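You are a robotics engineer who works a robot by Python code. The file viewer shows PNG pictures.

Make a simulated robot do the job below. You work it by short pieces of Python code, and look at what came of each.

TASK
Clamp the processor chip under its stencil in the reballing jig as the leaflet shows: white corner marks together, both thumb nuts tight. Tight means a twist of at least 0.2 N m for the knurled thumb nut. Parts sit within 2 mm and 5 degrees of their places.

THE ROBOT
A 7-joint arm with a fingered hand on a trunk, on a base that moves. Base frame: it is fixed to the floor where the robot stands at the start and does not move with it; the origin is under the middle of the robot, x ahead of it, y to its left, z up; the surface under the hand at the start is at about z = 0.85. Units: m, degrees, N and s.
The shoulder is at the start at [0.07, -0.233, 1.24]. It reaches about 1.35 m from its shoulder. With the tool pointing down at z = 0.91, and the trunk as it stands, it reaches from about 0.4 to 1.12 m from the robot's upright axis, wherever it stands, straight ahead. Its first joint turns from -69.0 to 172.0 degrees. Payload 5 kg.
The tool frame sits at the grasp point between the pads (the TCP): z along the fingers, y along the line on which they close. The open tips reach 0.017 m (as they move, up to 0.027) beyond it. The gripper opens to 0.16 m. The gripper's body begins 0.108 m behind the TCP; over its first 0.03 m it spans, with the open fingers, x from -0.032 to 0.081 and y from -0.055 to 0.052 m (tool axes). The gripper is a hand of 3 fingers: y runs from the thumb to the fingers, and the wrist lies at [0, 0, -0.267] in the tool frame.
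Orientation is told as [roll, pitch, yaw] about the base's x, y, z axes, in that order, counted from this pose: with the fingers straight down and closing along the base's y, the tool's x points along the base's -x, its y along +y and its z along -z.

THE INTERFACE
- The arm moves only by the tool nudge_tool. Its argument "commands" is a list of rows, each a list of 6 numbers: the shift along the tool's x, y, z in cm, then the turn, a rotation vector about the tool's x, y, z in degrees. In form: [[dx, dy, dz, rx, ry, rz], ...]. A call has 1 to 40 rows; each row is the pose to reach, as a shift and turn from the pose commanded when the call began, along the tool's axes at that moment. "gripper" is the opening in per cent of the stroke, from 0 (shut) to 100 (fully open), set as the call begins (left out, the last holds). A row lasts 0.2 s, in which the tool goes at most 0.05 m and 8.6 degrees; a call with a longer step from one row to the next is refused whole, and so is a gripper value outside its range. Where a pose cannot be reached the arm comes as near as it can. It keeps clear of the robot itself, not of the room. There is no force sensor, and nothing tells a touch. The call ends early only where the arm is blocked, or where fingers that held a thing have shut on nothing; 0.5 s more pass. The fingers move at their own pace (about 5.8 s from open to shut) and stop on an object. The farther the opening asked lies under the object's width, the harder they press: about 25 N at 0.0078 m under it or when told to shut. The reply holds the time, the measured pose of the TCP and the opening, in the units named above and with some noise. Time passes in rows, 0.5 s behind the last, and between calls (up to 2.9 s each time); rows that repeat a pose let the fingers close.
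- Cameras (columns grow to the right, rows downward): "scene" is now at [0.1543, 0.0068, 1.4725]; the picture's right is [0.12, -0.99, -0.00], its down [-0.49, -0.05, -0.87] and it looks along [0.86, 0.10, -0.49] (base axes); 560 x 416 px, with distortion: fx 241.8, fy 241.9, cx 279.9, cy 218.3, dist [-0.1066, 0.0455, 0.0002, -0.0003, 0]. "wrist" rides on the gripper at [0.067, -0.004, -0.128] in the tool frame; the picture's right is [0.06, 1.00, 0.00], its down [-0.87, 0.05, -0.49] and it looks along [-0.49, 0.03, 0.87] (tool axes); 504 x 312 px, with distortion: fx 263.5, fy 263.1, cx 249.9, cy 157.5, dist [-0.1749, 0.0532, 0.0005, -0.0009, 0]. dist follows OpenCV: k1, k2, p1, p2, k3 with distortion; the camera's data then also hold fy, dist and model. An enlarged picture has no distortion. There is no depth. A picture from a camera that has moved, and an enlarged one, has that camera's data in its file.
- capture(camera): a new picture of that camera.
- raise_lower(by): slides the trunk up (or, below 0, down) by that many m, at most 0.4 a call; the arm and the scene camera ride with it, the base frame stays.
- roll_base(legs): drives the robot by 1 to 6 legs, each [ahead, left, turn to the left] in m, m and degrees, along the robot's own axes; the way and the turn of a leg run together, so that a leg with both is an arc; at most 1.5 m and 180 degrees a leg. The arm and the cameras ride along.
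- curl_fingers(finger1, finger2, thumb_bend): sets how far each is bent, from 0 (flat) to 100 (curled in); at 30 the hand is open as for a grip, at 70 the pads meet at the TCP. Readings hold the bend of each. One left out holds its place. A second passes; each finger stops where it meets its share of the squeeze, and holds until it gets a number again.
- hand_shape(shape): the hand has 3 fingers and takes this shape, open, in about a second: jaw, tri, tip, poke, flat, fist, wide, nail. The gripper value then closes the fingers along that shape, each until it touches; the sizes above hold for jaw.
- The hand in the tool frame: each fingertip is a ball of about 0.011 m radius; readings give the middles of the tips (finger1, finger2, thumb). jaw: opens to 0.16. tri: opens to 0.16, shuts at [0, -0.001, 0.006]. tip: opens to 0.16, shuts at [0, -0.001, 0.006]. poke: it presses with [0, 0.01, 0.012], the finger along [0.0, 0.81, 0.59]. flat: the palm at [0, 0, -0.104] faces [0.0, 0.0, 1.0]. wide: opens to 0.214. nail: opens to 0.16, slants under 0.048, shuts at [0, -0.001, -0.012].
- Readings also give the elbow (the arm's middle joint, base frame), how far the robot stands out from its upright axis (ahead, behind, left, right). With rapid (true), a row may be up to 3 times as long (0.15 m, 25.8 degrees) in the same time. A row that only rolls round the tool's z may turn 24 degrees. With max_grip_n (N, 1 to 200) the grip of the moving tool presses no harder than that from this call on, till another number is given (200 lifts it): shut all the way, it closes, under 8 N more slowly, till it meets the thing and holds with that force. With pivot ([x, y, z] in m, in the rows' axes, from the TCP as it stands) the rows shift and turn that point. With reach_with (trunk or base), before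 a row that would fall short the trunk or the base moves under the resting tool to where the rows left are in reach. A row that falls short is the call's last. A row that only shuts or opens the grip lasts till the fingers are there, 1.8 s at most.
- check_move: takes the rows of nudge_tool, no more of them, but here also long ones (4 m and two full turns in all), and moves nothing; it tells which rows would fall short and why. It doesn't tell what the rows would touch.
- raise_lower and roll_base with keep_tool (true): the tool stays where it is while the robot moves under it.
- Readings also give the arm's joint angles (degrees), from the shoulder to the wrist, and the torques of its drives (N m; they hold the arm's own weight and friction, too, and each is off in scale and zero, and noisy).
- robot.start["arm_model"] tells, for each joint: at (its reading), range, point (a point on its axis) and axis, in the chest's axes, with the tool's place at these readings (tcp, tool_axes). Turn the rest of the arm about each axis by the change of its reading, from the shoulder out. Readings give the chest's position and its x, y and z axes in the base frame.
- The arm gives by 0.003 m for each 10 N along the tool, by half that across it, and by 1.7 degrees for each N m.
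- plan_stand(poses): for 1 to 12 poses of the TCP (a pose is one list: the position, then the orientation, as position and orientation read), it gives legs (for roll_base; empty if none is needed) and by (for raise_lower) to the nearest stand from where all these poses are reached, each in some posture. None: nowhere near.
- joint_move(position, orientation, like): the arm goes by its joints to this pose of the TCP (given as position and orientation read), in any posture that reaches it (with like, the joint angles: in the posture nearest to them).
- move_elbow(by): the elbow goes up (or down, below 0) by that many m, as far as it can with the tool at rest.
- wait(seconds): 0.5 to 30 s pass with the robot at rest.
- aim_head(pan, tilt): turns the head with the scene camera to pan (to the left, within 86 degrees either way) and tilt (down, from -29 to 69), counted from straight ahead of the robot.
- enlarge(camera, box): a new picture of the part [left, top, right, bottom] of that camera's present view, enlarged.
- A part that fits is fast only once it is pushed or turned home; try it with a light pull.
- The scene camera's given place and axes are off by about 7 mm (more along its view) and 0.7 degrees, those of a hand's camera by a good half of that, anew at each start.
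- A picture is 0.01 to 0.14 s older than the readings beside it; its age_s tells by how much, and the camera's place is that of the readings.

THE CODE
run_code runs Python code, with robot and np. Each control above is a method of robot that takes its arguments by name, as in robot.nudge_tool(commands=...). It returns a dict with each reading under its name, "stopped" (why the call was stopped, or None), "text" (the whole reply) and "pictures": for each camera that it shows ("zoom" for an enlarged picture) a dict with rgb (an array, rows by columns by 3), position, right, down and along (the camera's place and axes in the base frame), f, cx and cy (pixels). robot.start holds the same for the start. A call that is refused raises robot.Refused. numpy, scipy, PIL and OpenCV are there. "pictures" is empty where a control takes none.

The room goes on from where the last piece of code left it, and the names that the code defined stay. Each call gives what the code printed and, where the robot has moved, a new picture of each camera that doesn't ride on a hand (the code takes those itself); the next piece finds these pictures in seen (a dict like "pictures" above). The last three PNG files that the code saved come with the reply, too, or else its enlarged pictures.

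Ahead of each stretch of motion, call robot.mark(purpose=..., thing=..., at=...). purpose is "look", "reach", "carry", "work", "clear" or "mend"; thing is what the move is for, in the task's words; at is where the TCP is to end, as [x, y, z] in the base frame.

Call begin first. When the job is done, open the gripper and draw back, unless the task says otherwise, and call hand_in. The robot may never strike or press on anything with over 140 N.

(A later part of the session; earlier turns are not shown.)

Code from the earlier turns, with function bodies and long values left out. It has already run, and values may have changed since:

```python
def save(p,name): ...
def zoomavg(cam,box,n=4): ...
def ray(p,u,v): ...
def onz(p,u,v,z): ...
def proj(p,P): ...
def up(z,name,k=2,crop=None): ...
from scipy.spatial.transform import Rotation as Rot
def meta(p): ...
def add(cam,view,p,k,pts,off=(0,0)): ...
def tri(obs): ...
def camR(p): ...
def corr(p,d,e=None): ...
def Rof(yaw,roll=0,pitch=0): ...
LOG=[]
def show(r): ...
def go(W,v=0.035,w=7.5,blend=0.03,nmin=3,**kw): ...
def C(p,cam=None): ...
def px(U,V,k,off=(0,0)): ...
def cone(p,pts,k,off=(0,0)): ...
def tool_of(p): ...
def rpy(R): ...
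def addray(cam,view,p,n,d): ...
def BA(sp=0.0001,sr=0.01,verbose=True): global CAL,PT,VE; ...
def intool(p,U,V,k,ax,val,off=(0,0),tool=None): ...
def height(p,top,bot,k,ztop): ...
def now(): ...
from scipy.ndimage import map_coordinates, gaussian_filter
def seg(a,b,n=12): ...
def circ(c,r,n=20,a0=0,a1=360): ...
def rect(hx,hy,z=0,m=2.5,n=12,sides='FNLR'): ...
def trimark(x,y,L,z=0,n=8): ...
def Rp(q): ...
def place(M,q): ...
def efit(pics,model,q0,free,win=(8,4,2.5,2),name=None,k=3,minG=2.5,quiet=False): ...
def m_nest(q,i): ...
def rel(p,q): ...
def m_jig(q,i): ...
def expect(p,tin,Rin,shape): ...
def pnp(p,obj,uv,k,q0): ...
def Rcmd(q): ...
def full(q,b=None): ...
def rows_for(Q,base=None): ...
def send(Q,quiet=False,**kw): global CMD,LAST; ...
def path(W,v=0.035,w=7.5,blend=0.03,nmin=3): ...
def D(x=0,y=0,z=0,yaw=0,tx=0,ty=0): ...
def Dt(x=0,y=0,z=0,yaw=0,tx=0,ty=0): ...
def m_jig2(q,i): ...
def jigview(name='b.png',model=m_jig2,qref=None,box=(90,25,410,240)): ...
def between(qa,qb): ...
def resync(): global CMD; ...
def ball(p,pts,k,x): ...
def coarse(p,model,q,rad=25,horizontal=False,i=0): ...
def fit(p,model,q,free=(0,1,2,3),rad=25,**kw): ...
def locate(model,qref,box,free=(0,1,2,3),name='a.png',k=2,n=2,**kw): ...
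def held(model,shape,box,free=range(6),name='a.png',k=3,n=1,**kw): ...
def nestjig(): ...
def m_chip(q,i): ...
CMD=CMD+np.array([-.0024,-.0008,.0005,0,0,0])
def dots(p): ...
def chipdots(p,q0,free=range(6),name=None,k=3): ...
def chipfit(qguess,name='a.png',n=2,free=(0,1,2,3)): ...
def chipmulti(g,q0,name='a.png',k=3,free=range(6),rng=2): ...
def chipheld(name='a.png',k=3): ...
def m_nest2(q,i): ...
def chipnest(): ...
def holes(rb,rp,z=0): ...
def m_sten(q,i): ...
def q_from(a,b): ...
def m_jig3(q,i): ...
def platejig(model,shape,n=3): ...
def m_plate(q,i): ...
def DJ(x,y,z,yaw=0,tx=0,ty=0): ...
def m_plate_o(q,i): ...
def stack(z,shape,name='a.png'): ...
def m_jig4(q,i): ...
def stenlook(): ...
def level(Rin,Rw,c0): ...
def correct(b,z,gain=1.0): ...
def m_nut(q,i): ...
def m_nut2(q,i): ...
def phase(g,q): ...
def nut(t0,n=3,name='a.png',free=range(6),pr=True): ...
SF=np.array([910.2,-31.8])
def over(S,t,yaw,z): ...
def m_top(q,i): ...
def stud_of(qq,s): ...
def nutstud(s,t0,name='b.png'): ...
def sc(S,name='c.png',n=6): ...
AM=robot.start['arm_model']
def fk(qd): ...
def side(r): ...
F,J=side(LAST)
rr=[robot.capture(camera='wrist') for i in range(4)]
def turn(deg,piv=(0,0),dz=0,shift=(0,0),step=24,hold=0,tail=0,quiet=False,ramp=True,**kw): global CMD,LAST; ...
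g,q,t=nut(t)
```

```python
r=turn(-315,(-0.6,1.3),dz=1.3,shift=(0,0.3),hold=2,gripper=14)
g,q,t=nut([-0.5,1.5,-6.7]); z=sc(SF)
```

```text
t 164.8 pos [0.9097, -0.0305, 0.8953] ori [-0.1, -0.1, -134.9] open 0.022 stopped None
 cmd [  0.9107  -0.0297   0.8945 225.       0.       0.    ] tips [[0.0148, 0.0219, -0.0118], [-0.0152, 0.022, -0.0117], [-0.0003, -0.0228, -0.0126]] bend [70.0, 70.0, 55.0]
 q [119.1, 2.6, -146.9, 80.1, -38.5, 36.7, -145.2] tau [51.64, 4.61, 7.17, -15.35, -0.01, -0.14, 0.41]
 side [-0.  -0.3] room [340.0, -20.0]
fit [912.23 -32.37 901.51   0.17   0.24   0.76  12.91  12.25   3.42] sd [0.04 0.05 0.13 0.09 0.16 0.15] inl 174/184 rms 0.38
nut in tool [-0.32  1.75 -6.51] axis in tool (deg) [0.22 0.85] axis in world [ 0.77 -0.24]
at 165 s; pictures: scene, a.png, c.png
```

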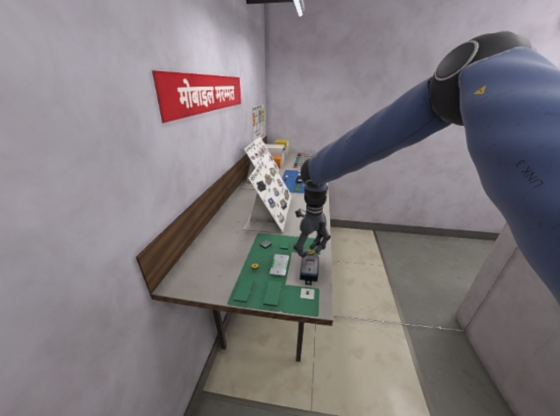

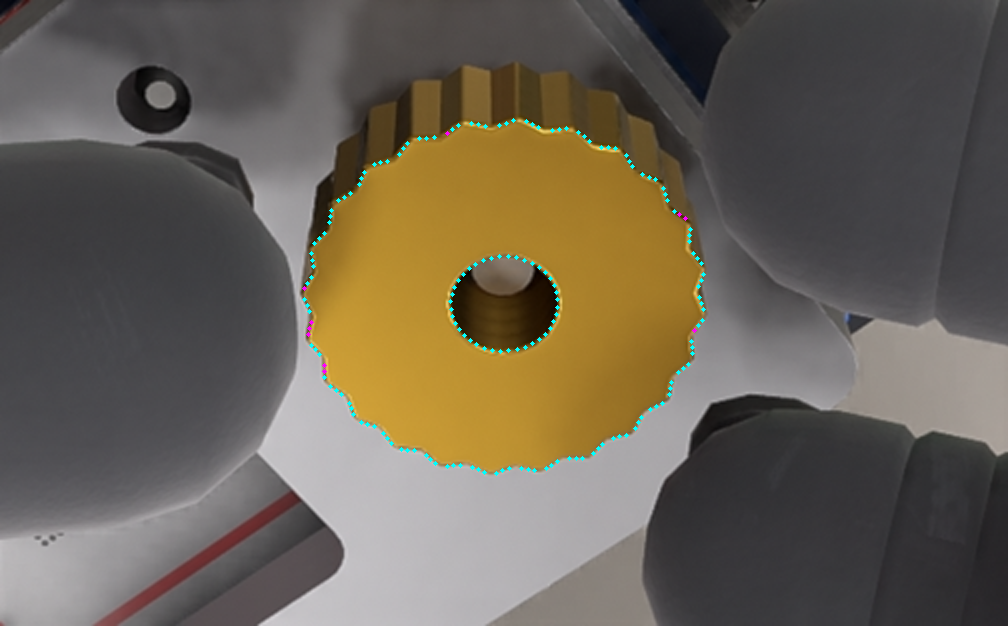

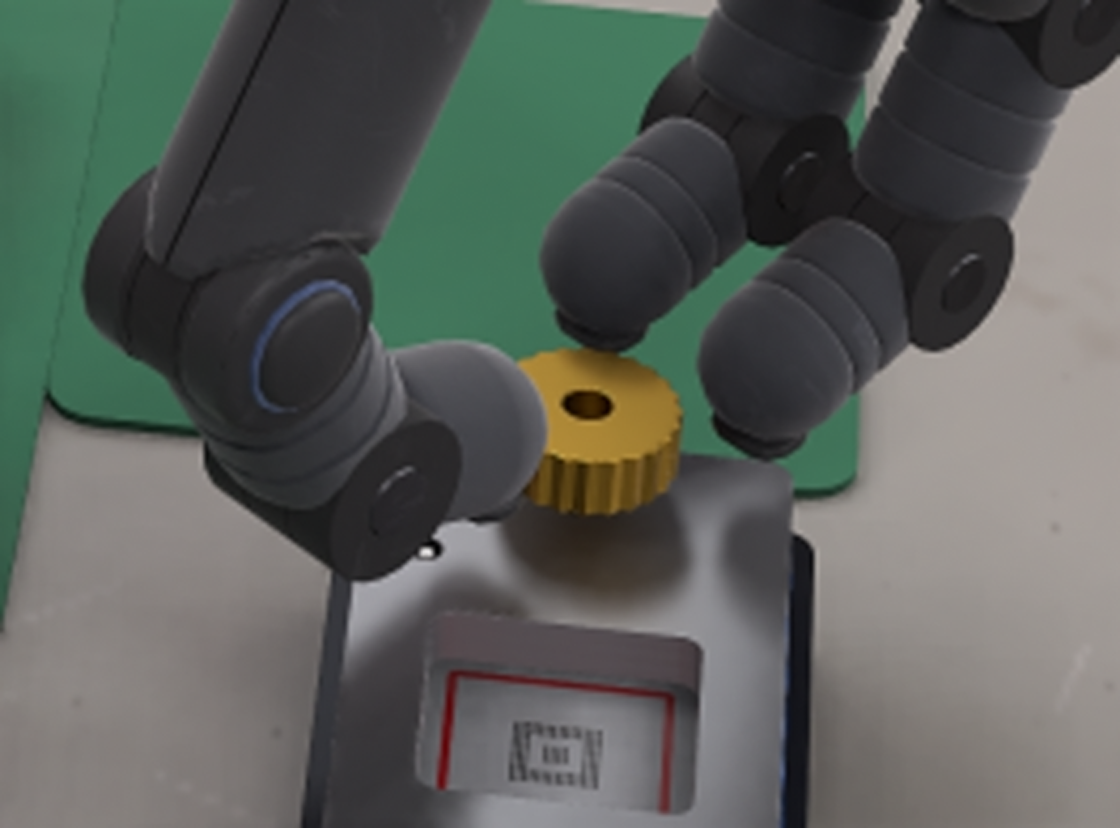

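```python
def tipdepth(g,q):
    c=C(g); im=gaussian_filter(np.asarray(g['rgb'],float),(.6,.6,0)); v=q[:2]-np.array(c['position'])[:2]*1000; a0=np.arctan2(v[1],v[0])
    ds=np.arange(0.8,9,.05); a=a0+np.radians(np.linspace(-45,45,15)); out=[]
    for d in ds:
        uv=proj(c,(q[:3]+np.c_[2*np.cos(a),2*np.sin(a),np.full(15,-d)])/1000); out.append(map_coordinates(im[...,2],[uv[:,1],uv[:,0]],order=1).mean())
    gr=np.gradient(gaussian_filter(np.array(out),3)); return round(ds[gr.argmax()],2)
print('tip depth',tipdepth(g,q))
PV=(-0.45,1.55)
r=turn(320,PV,dz=0.9,hold=4,gripper=0,max_grip_n=15)
g,q,t=nut(t); print('tip depth',tipdepth(g,q))
```

```text
tip depth 4.9
t 170.4 pos [0.9103, -0.0302, 0.8953] ori [-0.2, 0.0, -95.3] open 0.0089 stopped None
 cmd [  0.91    -0.0305   0.8936 -95.       0.       0.    ] tips [[0.0143, 0.0137, -0.0097], [-0.015, 0.0164, -0.011], [0.0002, -0.0183, -0.0127]] bend [72.0, 72.0, 57.0]
 q [99.1, 14.7, -104.6, 71.7, -81.1, 12.0, 152.1] tau [52.55, 4.22, 10.61, -5.57, -1.58, -0.9, 0.49]
 side [-0.1 -5.5] room [20.0, -340.0]
fit [911.67 -31.55 900.01  -4.77  -0.12   0.32  12.91  12.25   3.42] sd [0.01 0.09 0.16 0.1  0.19 0.17] inl 123/140 rms 0.33
nut in tool [-0.91  1.27 -5.07] axis in tool (deg) [-0.01  0.12] axis in world [0.33 0.1 ]
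tip depth 4.0
at 170 s; pictures: scene, a.png
```

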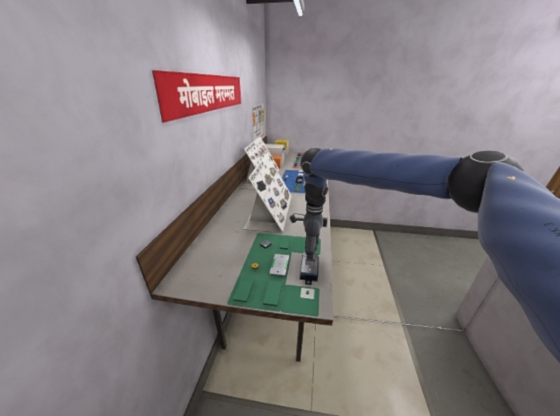

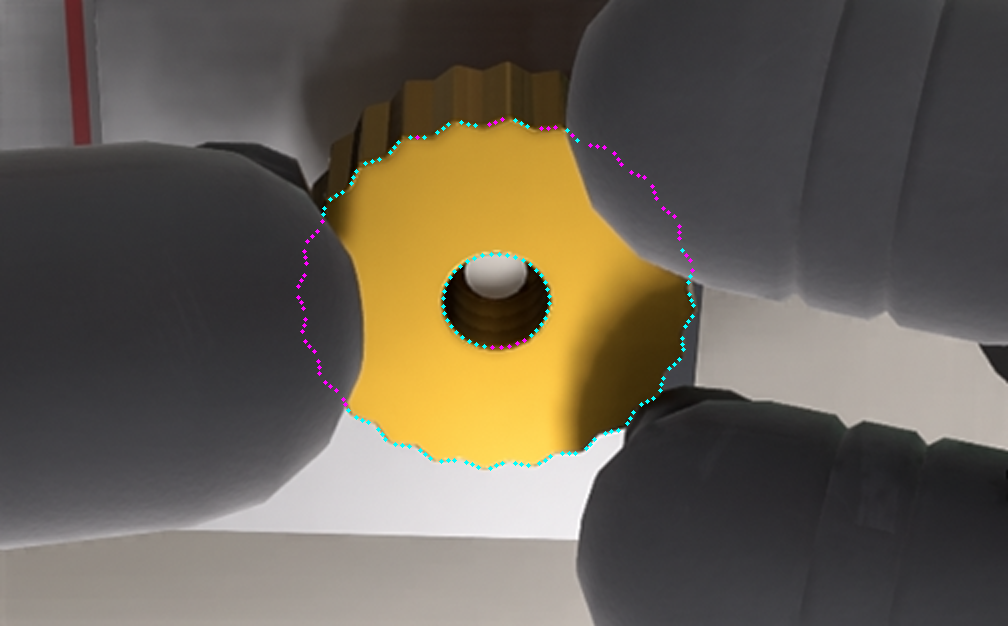

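```python
r=turn(-320,PV,dz=0.2,shift=(0,-0.4),hold=2,gripper=14)
g,q,t=nut([-0.5,1.5,-6.7],name='b.png'); print('tip depth',tipdepth(g,q))
if np.hypot(t[0]-PV[0],t[1]-PV[1])<1.5:
    r=turn(320,PV,dz=0.9,shift=(0,0.5),hold=4,gripper=0,max_grip_n=15)
    g,q,t=nut(t); print('tip depth',tipdepth(g,q))
```

```text
t 175.2 pos [0.9119, -0.032, 0.8941] ori [0.0, 0.0, -135.0] open 0.0227 stopped None
 cmd [  0.9107  -0.0301   0.8934 225.       0.       0.    ] tips [[0.0144, 0.022, -0.0104], [-0.0152, 0.022, -0.0119], [0.0004, -0.0247, -0.0137]] bend [70.0, 70.0, 55.0]
 q [119.0, 2.6, -146.9, 80.0, -38.5, 36.7, -145.1] tau [52.29, 4.73, 7.06, -16.19, 0.14, -0.1, 0.41]
 side [-0.1  0.2] room [340.0, -20.0]
fit [910.77 -32.08 900.01  -5.21  -0.01   0.91  12.91  12.25   3.42] sd [0.04 0.05 0.11 0.09 0.16 0.14] inl 178/184 rms 0.36
nut in tool [-0.8   0.83 -6.67] axis in tool (deg) [0.48 0.75] axis in world [ 0.91 -0.08]
tip depth 4.0
t 180.3 pos [0.9099, -0.0315, 0.8928] ori [-0.1, 0.0, -95.1] open 0.0119 stopped None
 cmd [  0.91    -0.0304   0.8925 -95.       0.       0.    ] tips [[0.0146, 0.0155, -0.011], [-0.015, 0.0169, -0.0113], [-0.0001, -0.0202, -0.013]] bend [72.0, 72.0, 57.0]
 q [98.5, 14.9, -103.7, 71.7, -81.6, 11.2, 151.8] tau [53.23, 3.63, 11.49, -4.2, -1.74, -0.38, 0.4]
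 side [-2.  -4.8] room [20.0, -340.0]
fit [911.25 -31.78 899.08   5.87   0.11   0.33  12.91  12.25   3.42] sd [0.01 0.1  0.19 0.12 0.25 0.19] inl 123/141 rms 0.37
nut in tool [-0.63  1.23 -6.31] axis in tool (deg) [-0.04  0.24] axis in world [ 0.34 -0.08]
tip depth 3.15
at 180 s; pictures: scene, b.png, a.png
```

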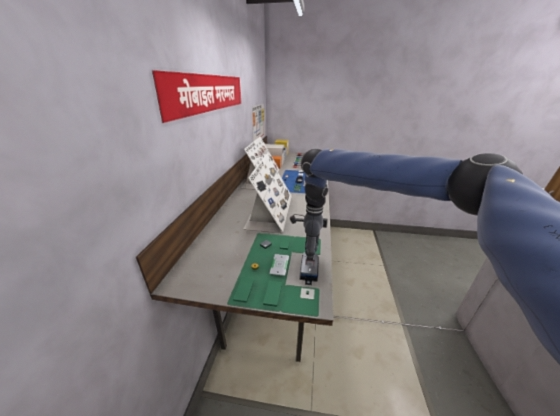

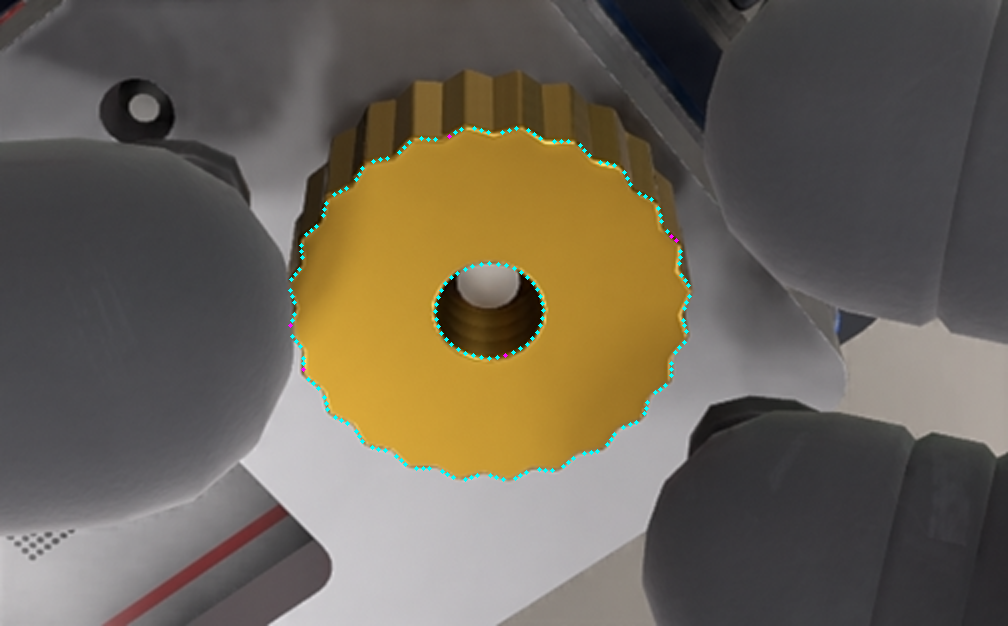

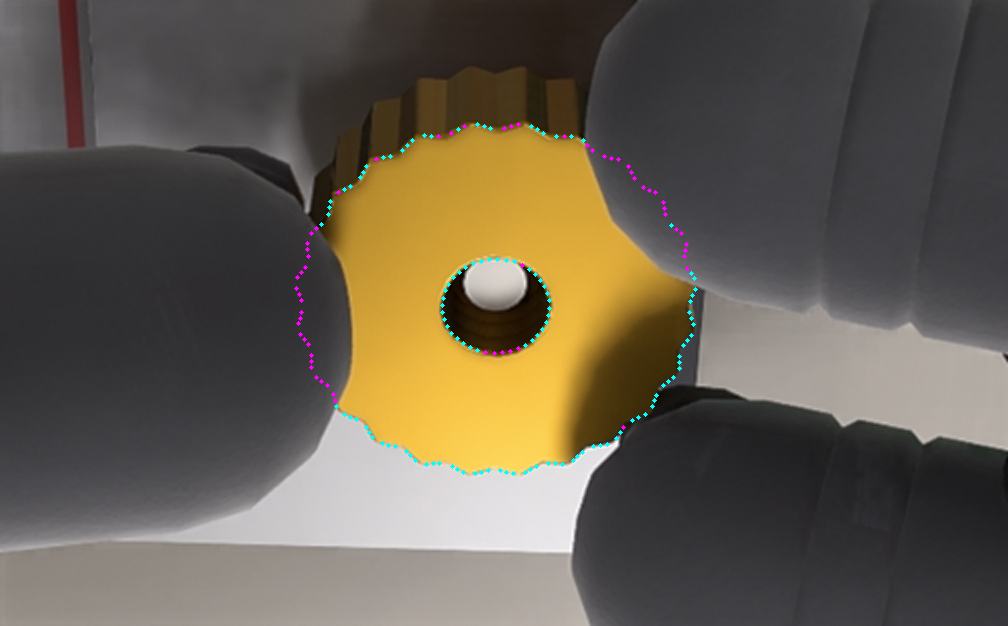

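```python
def slip(q0,q1,deg): return round((q1[3]-q0[3]+deg+7.5)%15-7.5,1)
r=turn(-320,PV,dz=0.0,shift=(0,-0.3),hold=2,gripper=14)
g,q,t=nut([-0.5,1.5,-6.7],name='b.png'); print('tip depth',tipdepth(g,q))
if np.hypot(t[0]-PV[0],t[1]-PV[1])<1.5:
    for i,(deg,sh) in enumerate([(160,(0,0.3)),(160,(0,0.6))]):
        q0=q; r=turn(deg,PV,dz=deg/360,shift=sh,hold=4*(i==0),gripper=0,max_grip_n=15)
        g,q,t=nut(t); s=slip(q0,q,deg); print('tip depth',tipdepth(g,q),'slip',s)
        if r['joint torques'][6]>0.56 or abs(s)>2 or r['stopped']: break
```

```text
t 185.0 pos [0.9096, -0.0297, 0.8916] ori [0.0, 0.1, -134.7] open 0.0227 stopped None
 cmd [  0.9107  -0.0299   0.8925 225.       0.       0.    ] tips [[0.0147, 0.0212, -0.011], [-0.0148, 0.0217, -0.0121], [-0.0009, -0.0235, -0.0132]] bend [70.0, 70.0, 55.0]
 q [118.8, 2.8, -146.5, 80.2, -39.0, 36.3, -145.4] tau [51.88, 3.22, 7.06, -15.91, 0.09, -0.06, 0.58]
 side [-0.2  0.1] room [340.0, -20.0]
fit [911.72 -32.25 899.01   5.82   0.42   0.66  12.91  12.25   3.42] sd [0.04 0.05 0.11 0.08 0.14 0.13] inl 172/184 rms 0.35
nut in tool [ 0.32  2.38 -7.26] axis in tool (deg) [0.12 0.84] axis in world [ 0.7  -0.35]
tip depth 3.1
t 188.5 pos [0.9124, -0.033, 0.893] ori [0.0, 0.1, 64.9] open 0.0122 stopped None
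 cmd [ 0.9127 -0.0321  0.8921 65.      0.      0.    ] tips [[0.0148, 0.0173, -0.0112], [-0.0153, 0.0174, -0.0112], [-0.0002, -0.0194, -0.0128]] bend [72.0, 72.0, 57.0]
 q [104.5, 13.2, -115.6, 73.8, -72.4, 19.3, -4.5] tau [54.06, 3.29, 10.66, -9.51, -1.2, -1.31, 0.51]
 side [ 2.  -5.4] room [180.0, -180.0]
fit [911.01 -31.24 898.92  -2.39   1.08  -0.43  12.91  12.25   3.42] sd [0.05 0.12 0.24 0.13 0.26 0.24] inl 127/142 rms 0.38
nut in tool [-0.11  1.91 -5.93] axis in tool (deg) [1.   0.02] axis in world [-0.48 -1.06]
tip depth 2.5 slip 1.8
t 190.7 pos [0.91, -0.0316, 0.8935] ori [-0.1, -0.1, -95.2] open 0.0126 stopped None
 cmd [  0.91    -0.0298   0.8916 -95.       0.       0.    ] tips [[0.0153, 0.0161, -0.011], [-0.0153, 0.0174, -0.0112], [0.0005, -0.0196, -0.0131]] bend [72.0, 72.0, 57.0]
 q [98.8, 14.8, -104.5, 71.8, -81.1, 11.6, 152.1] tau [52.54, -2.89, 13.63, -1.06, 1.19, 0.55, 0.42]
 side [-0.4  4. ] room [20.0, -340.0]
fit [911.22 -32.35 898.26   2.5   -0.14   0.55  12.91  12.25   3.42] sd [0.01 0.09 0.17 0.11 0.23 0.17] inl 125/147 rms 0.34
nut in tool [ 0.19  1.7  -6.58] axis in tool (deg) [-0.03  0.4 ] axis in world [0.54 0.16]
tip depth 2.15 slip -0.1
at 191 s; pictures: scene, b.png, a.png
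```

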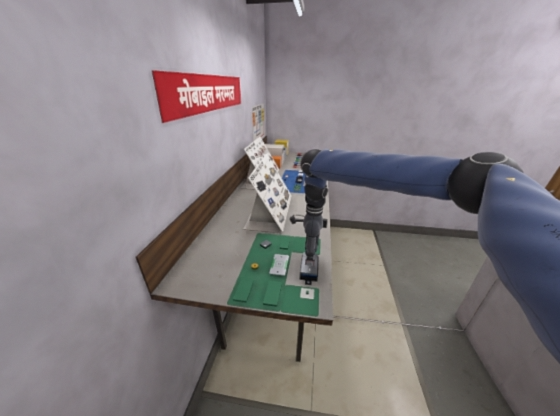

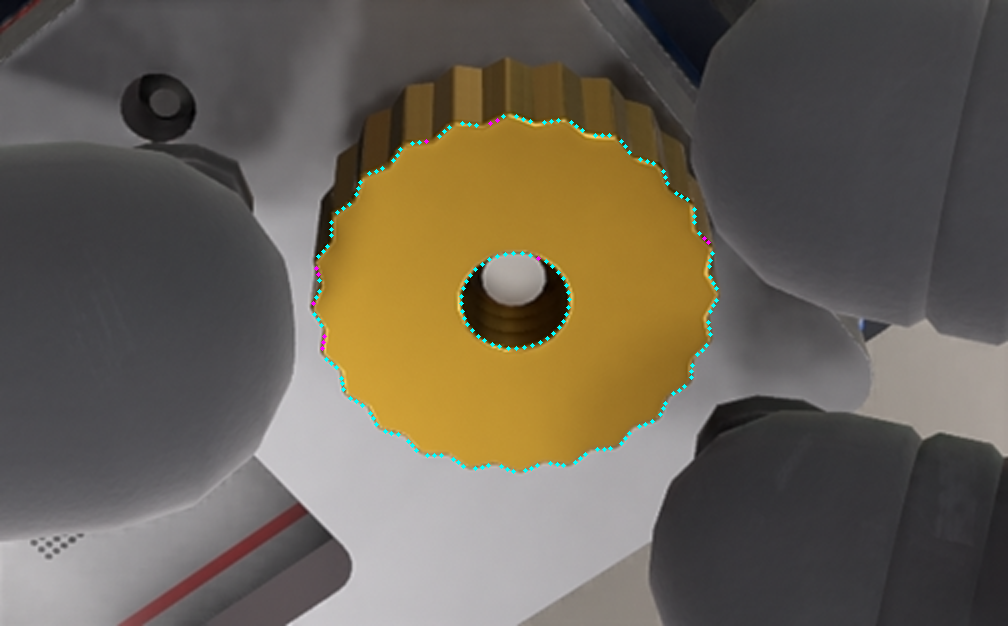

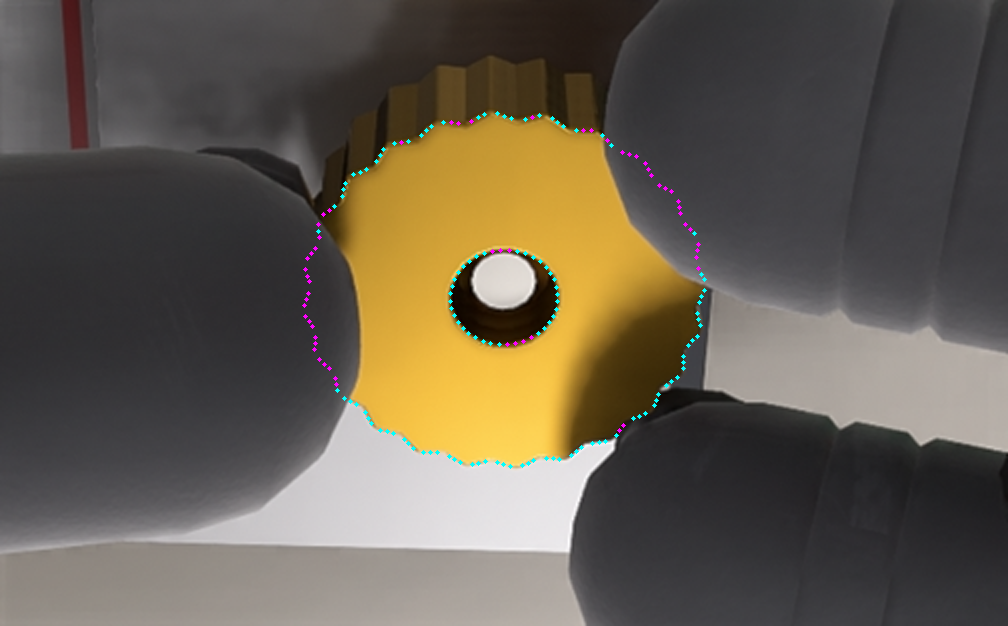

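```python
PV=(-0.2,1.7)
r=turn(-320,PV,dz=0.0,shift=(0,-0.7),hold=2,gripper=14)
g,q,t=nut([-0.5,1.5,-6.7],name='b.png'); print('tip depth',tipdepth(g,q))
if np.hypot(t[0]-PV[0],t[1]-PV[1])<1.5:
    for i,deg in enumerate([80,80,80,80]):
        q0=q; r=turn(deg,PV,dz=deg/360,shift=(0,0.15),hold=4*(i==0),step=20,gripper=0,max_grip_n=18)
        g,q,t=nut(t); s=slip(q0,q,deg); print('tip depth',tipdepth(g,q),'slip',s)
        if r['joint torques'][6]>0.56 or abs(s)>2.5 or r['stopped']: break
```

```text
t 195.3 pos [0.9103, -0.0312, 0.8939] ori [-0.1, -0.1, -134.7] open 0.023 stopped None
 cmd [  0.9106  -0.0295   0.8916 225.       0.       0.    ] tips [[0.015, 0.0212, -0.0115], [-0.0157, 0.0222, -0.0111], [-0.0004, -0.0234, -0.0132]] bend [70.0, 70.0, 55.0]
 q [118.9, 2.7, -146.8, 80.1, -38.6, 36.7, -145.4] tau [51.03, 3.71, 7.09, -15.61, -0.02, 0.0, 0.45]
 side [-0.5 -0.2] room [340.0, -20.0]
fit [911.17 -33.31 897.17   2.2    0.43   0.74  12.91  12.25   3.42] sd [0.05 0.06 0.16 0.1  0.19 0.17] inl 174/184 rms 0.38
nut in tool [ 0.36  1.61 -5.98] axis in tool (deg) [0.07 0.66] axis in world [ 0.76 -0.4 ]
tip depth 2.2
t 198.3 pos [0.9115, -0.0297, 0.8923] ori [-0.1, 0.0, 145.0] open 0.0123 stopped None
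 cmd [  0.9128  -0.0294   0.8914 145.       0.       0.    ] tips [[0.0151, 0.017, -0.0107], [-0.0152, 0.0156, -0.0117], [0.0002, -0.0185, -0.0122]] bend [72.0, 72.0, 57.0]
 q [106.3, 12.3, -119.3, 74.5, -69.0, 21.7, -82.8] tau [53.47, 3.47, 10.32, -14.08, 0.93, -2.92, 0.16]
 side [10.4 -2.7] room [260.0, -100.0]
fit [913.06 -31.77 898.29  -2.43   0.38   0.26  12.91  12.25   3.42] sd [0.08 0.04 0.17 0.08 0.14 0.19] inl 136/140 rms 0.30
nut in tool [ 0.81  1.73 -6.15] axis in tool (deg) [0.3  0.15] axis in world [ 0.24 -0.39]
tip depth 1.85 slip 0.4
t 199.9 pos [0.9119, -0.0317, 0.8928] ori [0.1, 0.3, 65.1] open 0.0123 stopped None
 cmd [ 0.9131 -0.0315  0.8912 65.      0.      0.    ] tips [[0.0151, 0.017, -0.0107], [-0.0152, 0.0172, -0.0111], [0.0002, -0.0185, -0.0122]] bend [72.0, 72.0, 57.0]
 q [104.9, 12.8, -116.5, 73.6, -71.8, 20.1, -4.5] tau [53.09, 1.09, 11.72, -8.37, 0.5, -0.72, 0.42]
 side [2.5 0. ] room [180.0, -180.0]
fit [909.77 -30.9  895.65  -7.03   1.9   -0.1   12.91  12.25   3.42] sd [0.04 0.12 0.24 0.11 0.28 0.24] inl 133/142 rms 0.38
nut in tool [ 0.15  2.07 -4.65] axis in tool (deg) [ 1.93 -0.34] axis in world [-0.33 -1.87]
tip depth 1.55 slip 0.4
t 201.4 pos [0.9124, -0.034, 0.8925] ori [0.0, -0.1, -15.3] open 0.0118 stopped None
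 cmd [  0.911   -0.032    0.8909 -15.       0.       0.    ] tips [[0.0151, 0.017, -0.0107], [-0.0153, 0.0155, -0.0113], [0.0002, -0.0185, -0.0122]] bend [72.0, 72.0, 57.0]
 q [104.6, 13.2, -115.8, 74.2, -72.2, 19.1, 76.1] tau [51.54, -3.97, 13.09, -4.58, 0.39, 1.81, 0.42]
 side [-5.9  4.3] room [100.0, -260.0]
fit [911.09 -31.52 896.2    3.04   0.21  -0.52  12.91  12.25   3.42] sd [0.12 0.02 0.23 0.1  0.17 0.29] inl 126/140 rms 0.33
nut in tool [ 0.58  1.65 -5.55] axis in tool (deg) [ 0.2  -0.45] axis in world [-0.51 -0.24]
tip depth 1.5 slip 0.1
t 202.9 pos [0.9098, -0.0289, 0.8927] ori [-0.1, -0.4, -94.9] open 0.0113 stopped None
 cmd [  0.91    -0.0299   0.8907 -95.       0.       0.    ] tips [[0.0154, 0.0109, -0.0139], [-0.0148, 0.02, -0.0102], [0.0002, -0.0185, -0.0122]] bend [75.0, 71.0, 57.0]
 q [103.7, 13.1, -113.9, 73.6, -74.0, 18.2, 155.2] tau [52.92, 5.35, 10.95, -9.05, -0.37, -0.87, 0.59]
 side [ 1.8 -2.5] room [20.0, -340.0]
fit [911.73 -30.65 897.36  -2.54  -0.4    0.27  12.91  12.25   3.42] sd [0.01 0.09 0.16 0.12 0.2  0.19] inl 112/124 rms 0.33
nut in tool [-2.85  2.26 -6.25] axis in tool (deg) [0.06 0.22] axis in world [0.28 0.38]
tip depth 1.4 slip -0.6
at 203 s; pictures: scene, b.png, a.png
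```

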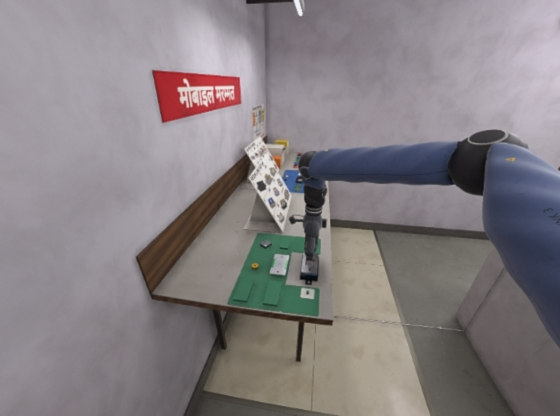

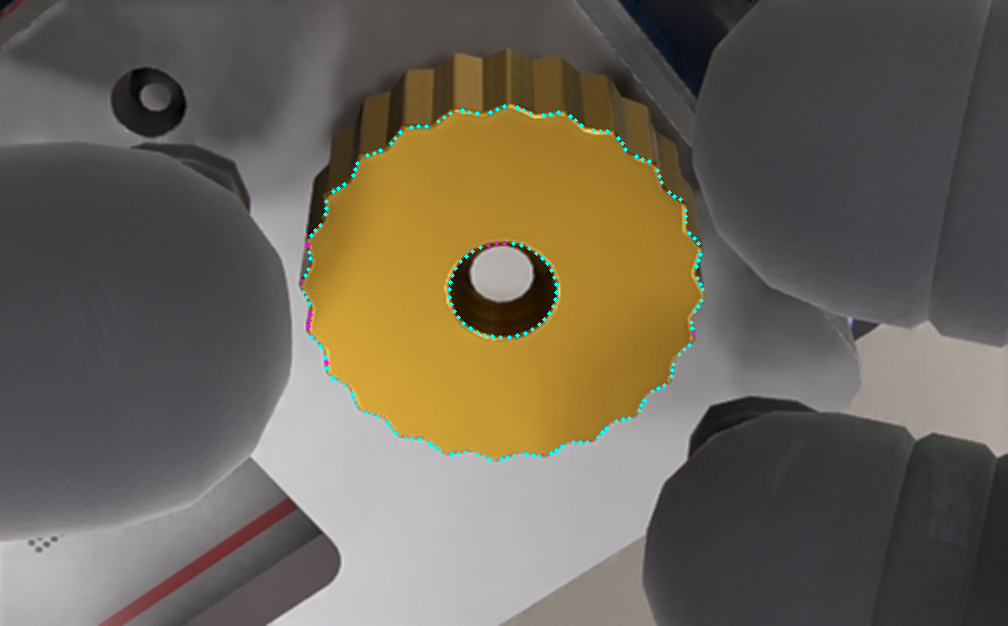

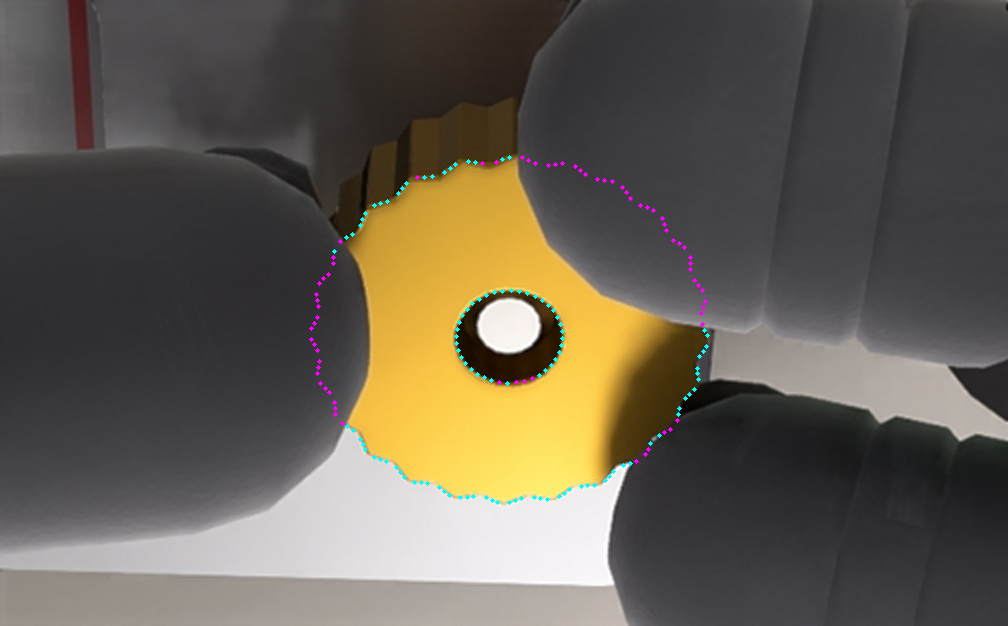

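```python
def tq(n=4):
    T=[robot.wait(seconds=0.5) for i in range(n)]; a=np.array([x['joint torques'] for x in T]); print('tau7',a[:,6],'mean-free',(a[:,6].mean()-0.41).round(3),'mean',a.mean(0).round(2),'side',side(T[-1])[0].round(1),'yaw',[x['orientation'][2] for x in T]); return a[:,6].mean()-0.41
print(robot.check_move(commands=[[0,0,0,0,0,1]]).keys())
tq(3); g,q,t=nut(t)
```

```text
dict_keys(['stopped', 'text', 'every row is in reach', 'fingertips at the last pose, as now bent (base frame)', 'pictures'])
tau7 [0.71 0.74 0.67] mean-free 0.297 mean [52.83  4.69 10.69 -9.18 -1.03 -1.07  0.71] side [ 1.3 -4.5] yaw [-94.9, -94.9, -94.9]
fit [911.68 -32.35 897.88  -2.13   0.71   0.45  12.91  12.25   3.42] sd [0.02 0.14 0.24 0.17 0.29 0.3 ] inl 116/129 rms 0.44
nut in tool [-2.83  2.21 -6.33] axis in tool (deg) [-0.91  0.35] axis in world [ 0.42 -0.73]
at 204 s; pictures: scene, a.png
```

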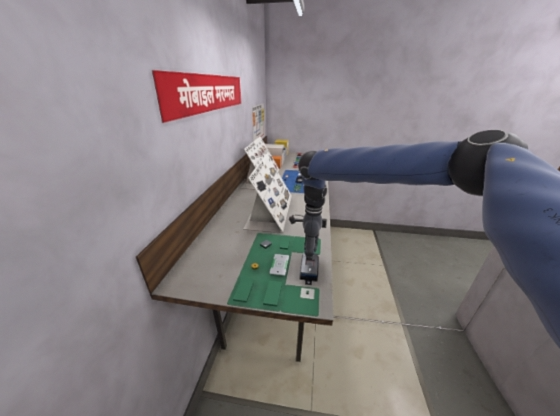

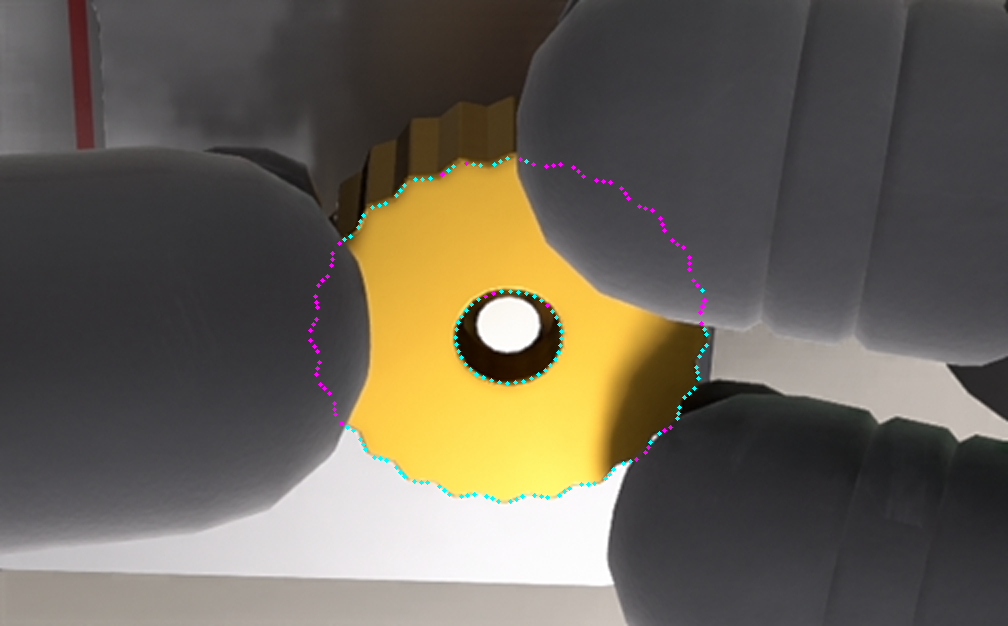

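```python
g,q0,t=nut(t,free=(0,1,2,3),n=5,name=None)
r=turn(7,t[:2],shift=(0,0.3),hold=2,step=2.5,tail=2,ramp=False,gripper=0,max_grip_n=25)
tq(2); g,q,t=nut(t,free=(0,1,2,3),n=5); print('slip',slip(q0,q,7))
```

```text
fit [911.68 -32.32 897.79  -2.16   0.     0.    12.91  12.25   3.42] sd [0.01 0.08 0.12 0.12] inl 107/127 rms 0.34
nut in tool [-2.8   2.21 -6.24] axis in tool (deg) [-0.22 -0.13] axis in world [ 0. -0.]
t 206.0 pos [0.9093, -0.0286, 0.8936] ori [0.1, 0.3, -101.8] open 0.0083 stopped None
 cmd [   0.9104   -0.0294    0.8907 -102.        0.        0.    ] tips [[0.0142, 0.0098, -0.0129], [-0.0146, 0.0198, -0.0102], [0.0001, -0.018, -0.0133]] bend [75.0, 70.0, 58.0]
 q [103.0, 13.7, -112.4, 73.8, -74.6, 17.0, 161.8] tau [52.74, 5.56, 10.24, -8.62, -1.89, -0.95, 0.61]
 side [-0.1 -6.4] room [10.0, -350.0]
tau7 [0.69 0.63] mean-free 0.25 mean [52.69  6.26 10.04 -8.13 -2.06 -1.1   0.66] side [ 0.  -7.2] yaw [-101.8, -101.9]
fit [912.15 -31.82 897.06  -3.9    0.     0.    12.91  12.25   3.42] sd [0.02 0.09 0.15 0.14] inl 116/125 rms 0.38
nut in tool [-2.77  2.51 -5.6 ] axis in tool (deg) [0.13 0.18] axis in world [ 0. -0.]
slip 5.3
at 207 s; pictures: scene, a.png
```

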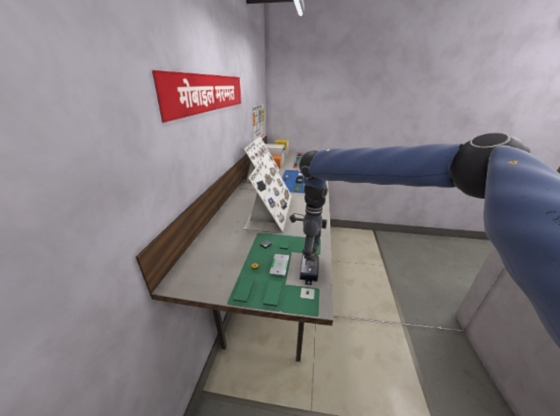

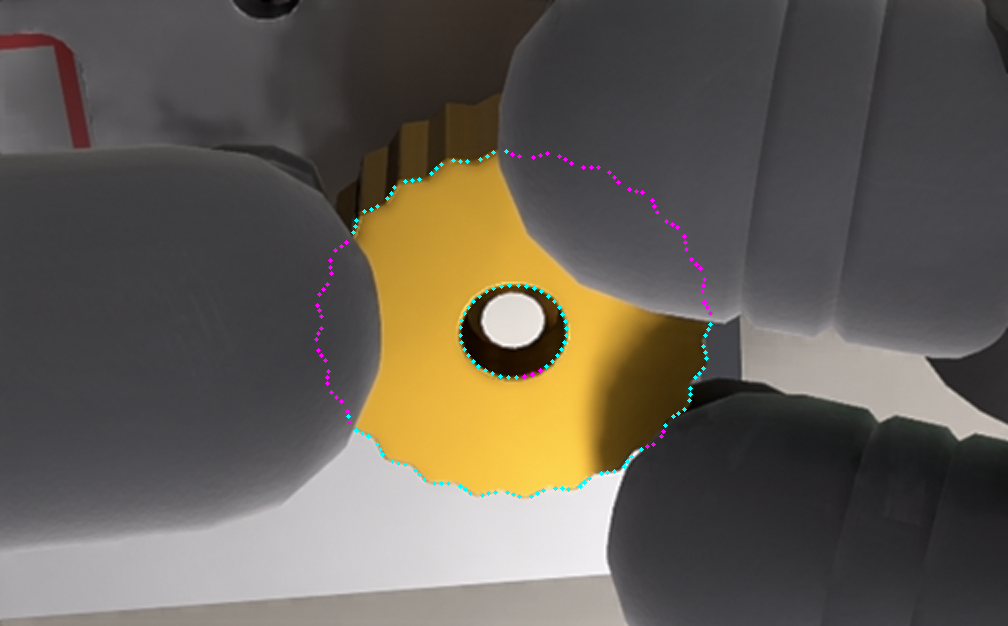

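```python
PV2=(0,2.7)
cur=(CMD[:3]+Rof(CMD[3])@np.r_[PV2,0]/1000)[:2]*1000; print(cur)
r=turn(-100,PV2,dz=3.5,shift=np.array([911.3,-30.6])-cur,hold=3,gripper=17)
g,q,t=nut([0,2.7,-10.5],free=(0,1,2,3),n=4); z=sc(SF)
```

```text
[912.99427704 -29.96032997]
t 210.4 pos [0.9109, -0.033, 0.8882] ori [0.0, 0.1, -2.0] open 0.0274 stopped None
 cmd [ 0.9112 -0.0333  0.8872 -2.      0.      0.    ] tips [[0.015, 0.0238, -0.0121], [-0.0153, 0.0245, -0.0112], [0.0, -0.0255, -0.013]] bend [68.0, 68.0, 54.0]
 q [109.9, 10.6, -127.0, 76.5, -61.7, 26.2, 68.1] tau [52.69, 0.06, 11.21, -11.15, -0.06, 0.07, 0.46]
 side [-0.8 -0.1] room [110.0, -250.0]
fit [911.98 -31.13 896.48  -3.77   0.     0.    12.91  12.25   3.42] sd [0.04 0.01 0.08 0.09] inl 154/182 rms 0.38
nut in tool [-0.57  2.87 -9.71] axis in tool (deg) [-0.05  0.07] axis in world [ 0. -0.]
at 210 s; pictures: scene, a.png, c.png
```

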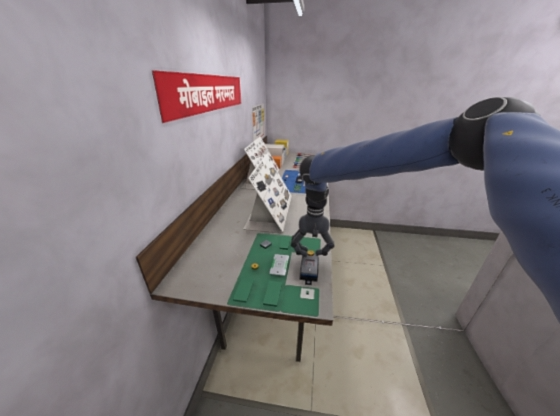

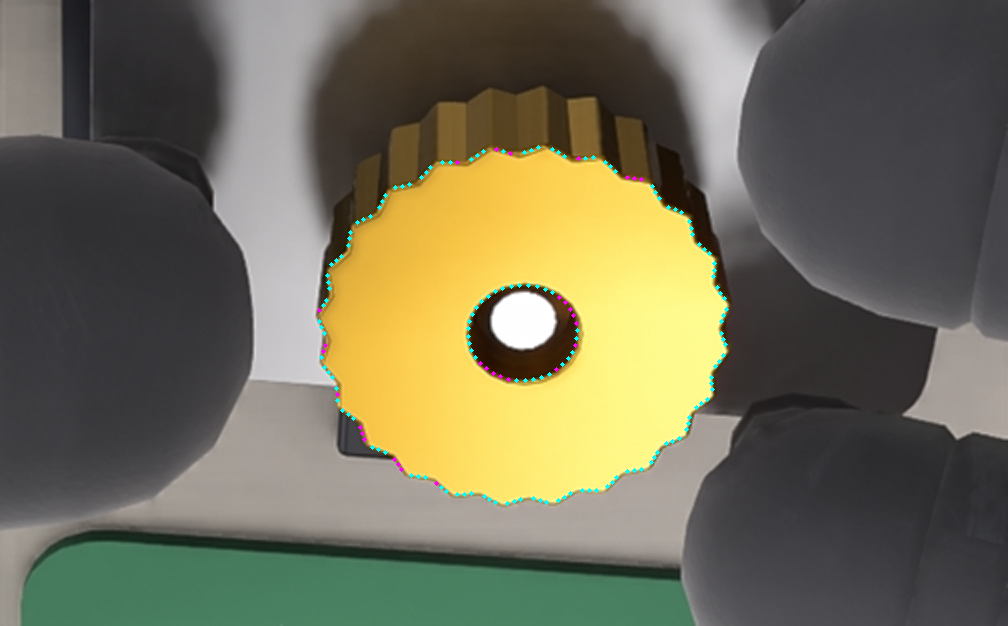

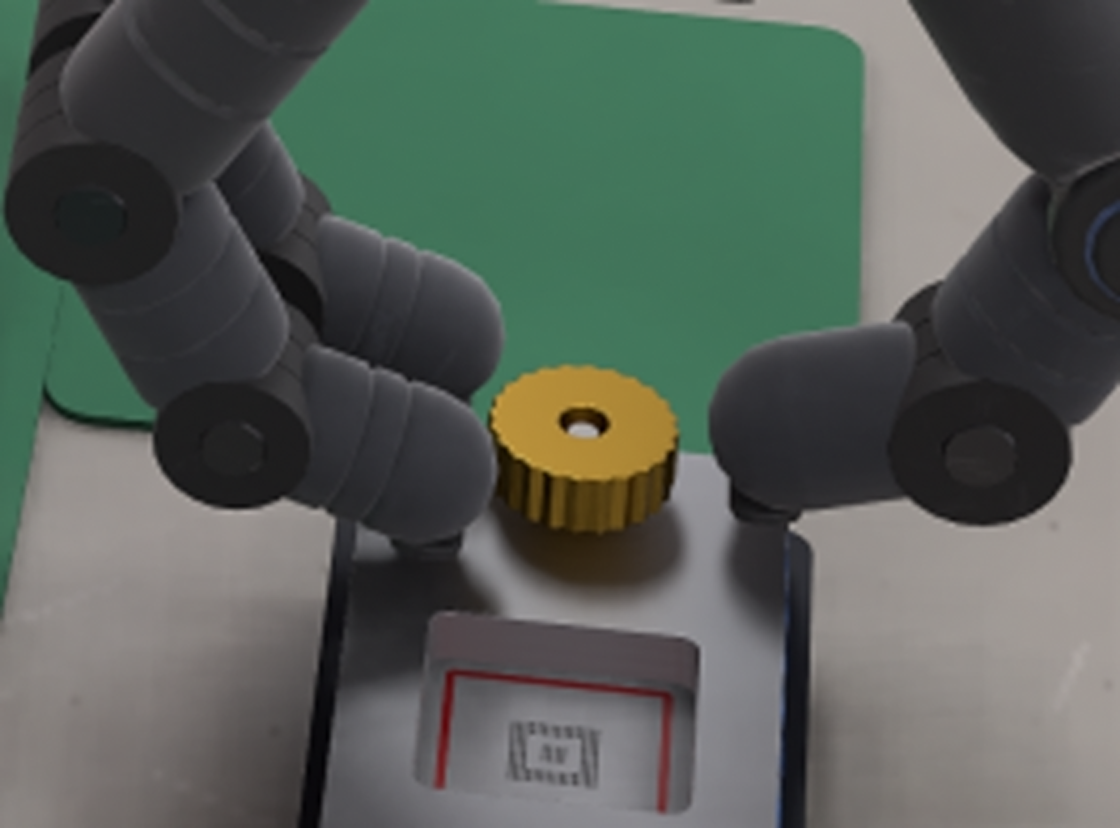

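```python
q0=q.copy()
r=send([D(0.2,0,-2.0)]*5,gripper=0,max_grip_n=25); print(side(r)[0].round(1))
g,q1,t=nut([0,2.7,-11.5],free=(0,1,2,3),n=4,name='b.png')
r=turn(9,t[:2],step=3.1,tail=1,ramp=False)
tq(2); g,q,t=nut(t,free=(0,1,2,3),n=4); print('nut turned',round(q0[3]-q[3],1))
```

```text
t 212.3 pos [0.9108, -0.0337, 0.8861] ori [-0.2, -0.1, -2.1] open 0.0127 stopped None
 cmd [ 0.9114 -0.0333  0.8852 -2.      0.      0.    ] tips [[0.0146, 0.0163, -0.0126], [-0.0151, 0.016, -0.0121], [-0.0008, -0.019, -0.0141]] bend [72.0, 72.0, 57.0]
 q [109.7, 10.4, -127.1, 76.3, -61.8, 26.1, 68.1] tau [56.86, -1.64, 13.03, -14.03, 1.49, -0.48, 0.36]
[2.9 3.4]
fit [912.1  -31.55 897.17  -3.43   0.     0.    12.91  12.25   3.42] sd [0.06 0.02 0.11 0.13] inl 97/122 rms 0.40
nut in tool [ -0.23   3.17 -11.65] axis in tool (deg) [-0.04 -0.17] axis in world [ 0. -0.]
t 213.3 pos [0.9104, -0.0333, 0.8859] ori [-0.3, -0.3, -10.6] open 0.0121 stopped None
 cmd [  0.9109  -0.0332   0.8852 -11.       0.       0.    ] tips [[0.0156, 0.0134, -0.012], [-0.0151, 0.016, -0.0121], [-0.0008, -0.019, -0.0141]] bend [73.0, 72.0, 57.0]
 q [108.8, 10.9, -125.2, 76.0, -63.6, 24.7, 75.8] tau [55.31, -1.79, 12.8, -14.08, 1.82, -0.98, 0.51]
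 side [5.1 3.4] room [100.0, -260.0]
tau7 [0.69 0.65] mean-free 0.26 mean [ 55.04  -1.25  12.88 -13.36   2.08  -0.98   0.67] side [5.3 4. ] yaw [-10.6, -10.6]
fit [912.09 -31.41 897.01  -4.21   0.     0.    12.91  12.25   3.42] sd [0.06 0.01 0.11 0.13] inl 107/118 rms 0.42
nut in tool [ -0.34   2.76 -12.02] axis in tool (deg) [-0.26 -0.18] axis in world [ 0. -0.]
nut turned 0.4
at 214 s; pictures: scene, b.png, a.png
```

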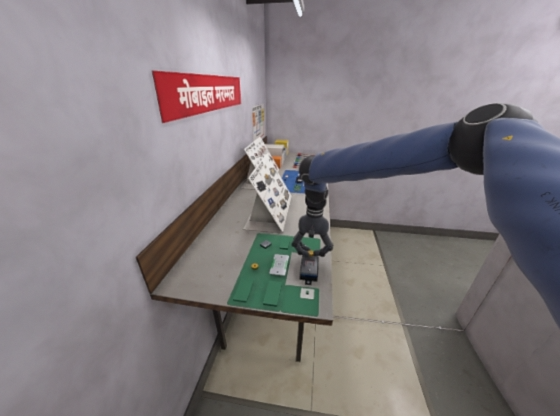

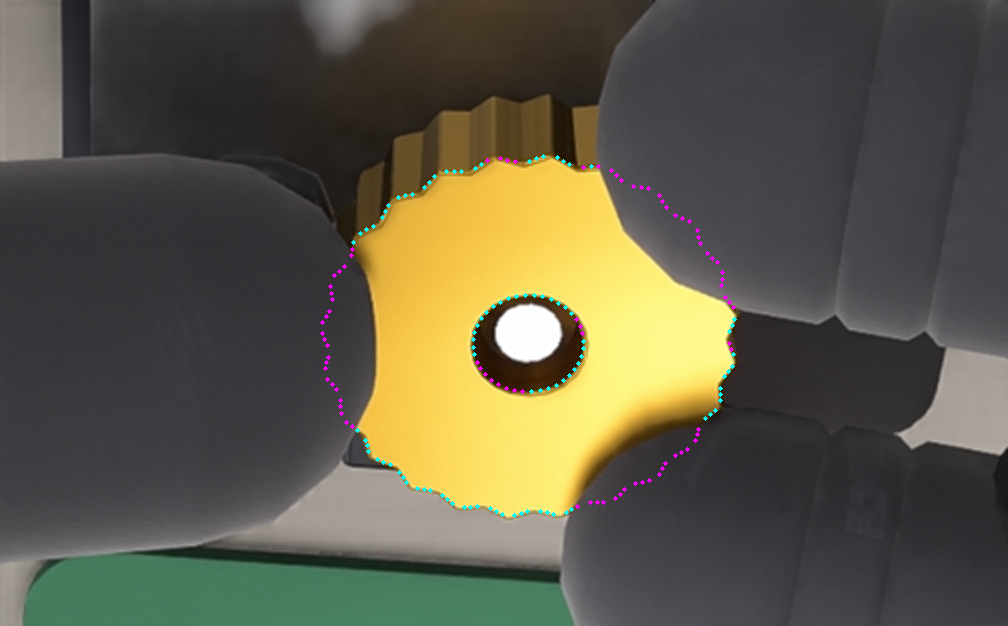

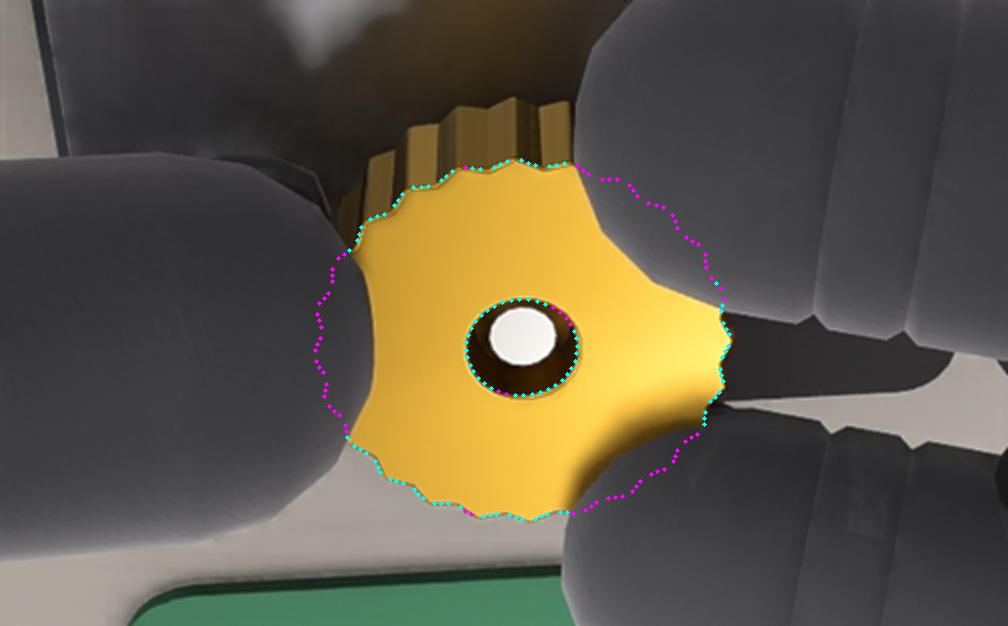

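```python
r=turn(14,t[:2],shift=(-0.5,-0.3),step=3.6,tail=1,ramp=False)
tq(3); g,q,t=nut(t,free=(0,1,2,3),n=4); print('nut turned',round(q0[3]-q[3],1))
```

```text
t 215.6 pos [0.9088, -0.0334, 0.8859] ori [-0.2, -0.3, -24.4] open 0.0121 stopped None
 cmd [  0.9098  -0.0332   0.8852 -25.       0.       0.    ] tips [[0.0147, 0.0132, -0.0126], [-0.0147, 0.0179, -0.0121], [-0.0008, -0.019, -0.0141]] bend [74.0, 72.0, 57.0]
 q [107.4, 11.8, -122.2, 75.7, -66.5, 22.7, 88.4] tau [54.51, 2.54, 11.71, -13.29, 0.53, -1.17, 0.51]
 side [ 4.1 -0.5] room [90.0, -270.0]
tau7 [0.84 0.88 0.84] mean-free 0.443 mean [ 55.06   2.77  11.19 -13.36   0.08  -1.43   0.85] side [ 4.5 -2.1] yaw [-24.6, -24.6, -24.6]
fit [910.93 -31.12 897.36   6.29   0.     0.    12.91  12.25   3.42] sd [0.06 0.03 0.11 0.13] inl 111/118 rms 0.40
nut in tool [ -0.99   2.62 -12.77] axis in tool (deg) [-0.52 -0.23] axis in world [0. 0.]
nut turned -10.1
at 217 s; pictures: scene, a.png
```

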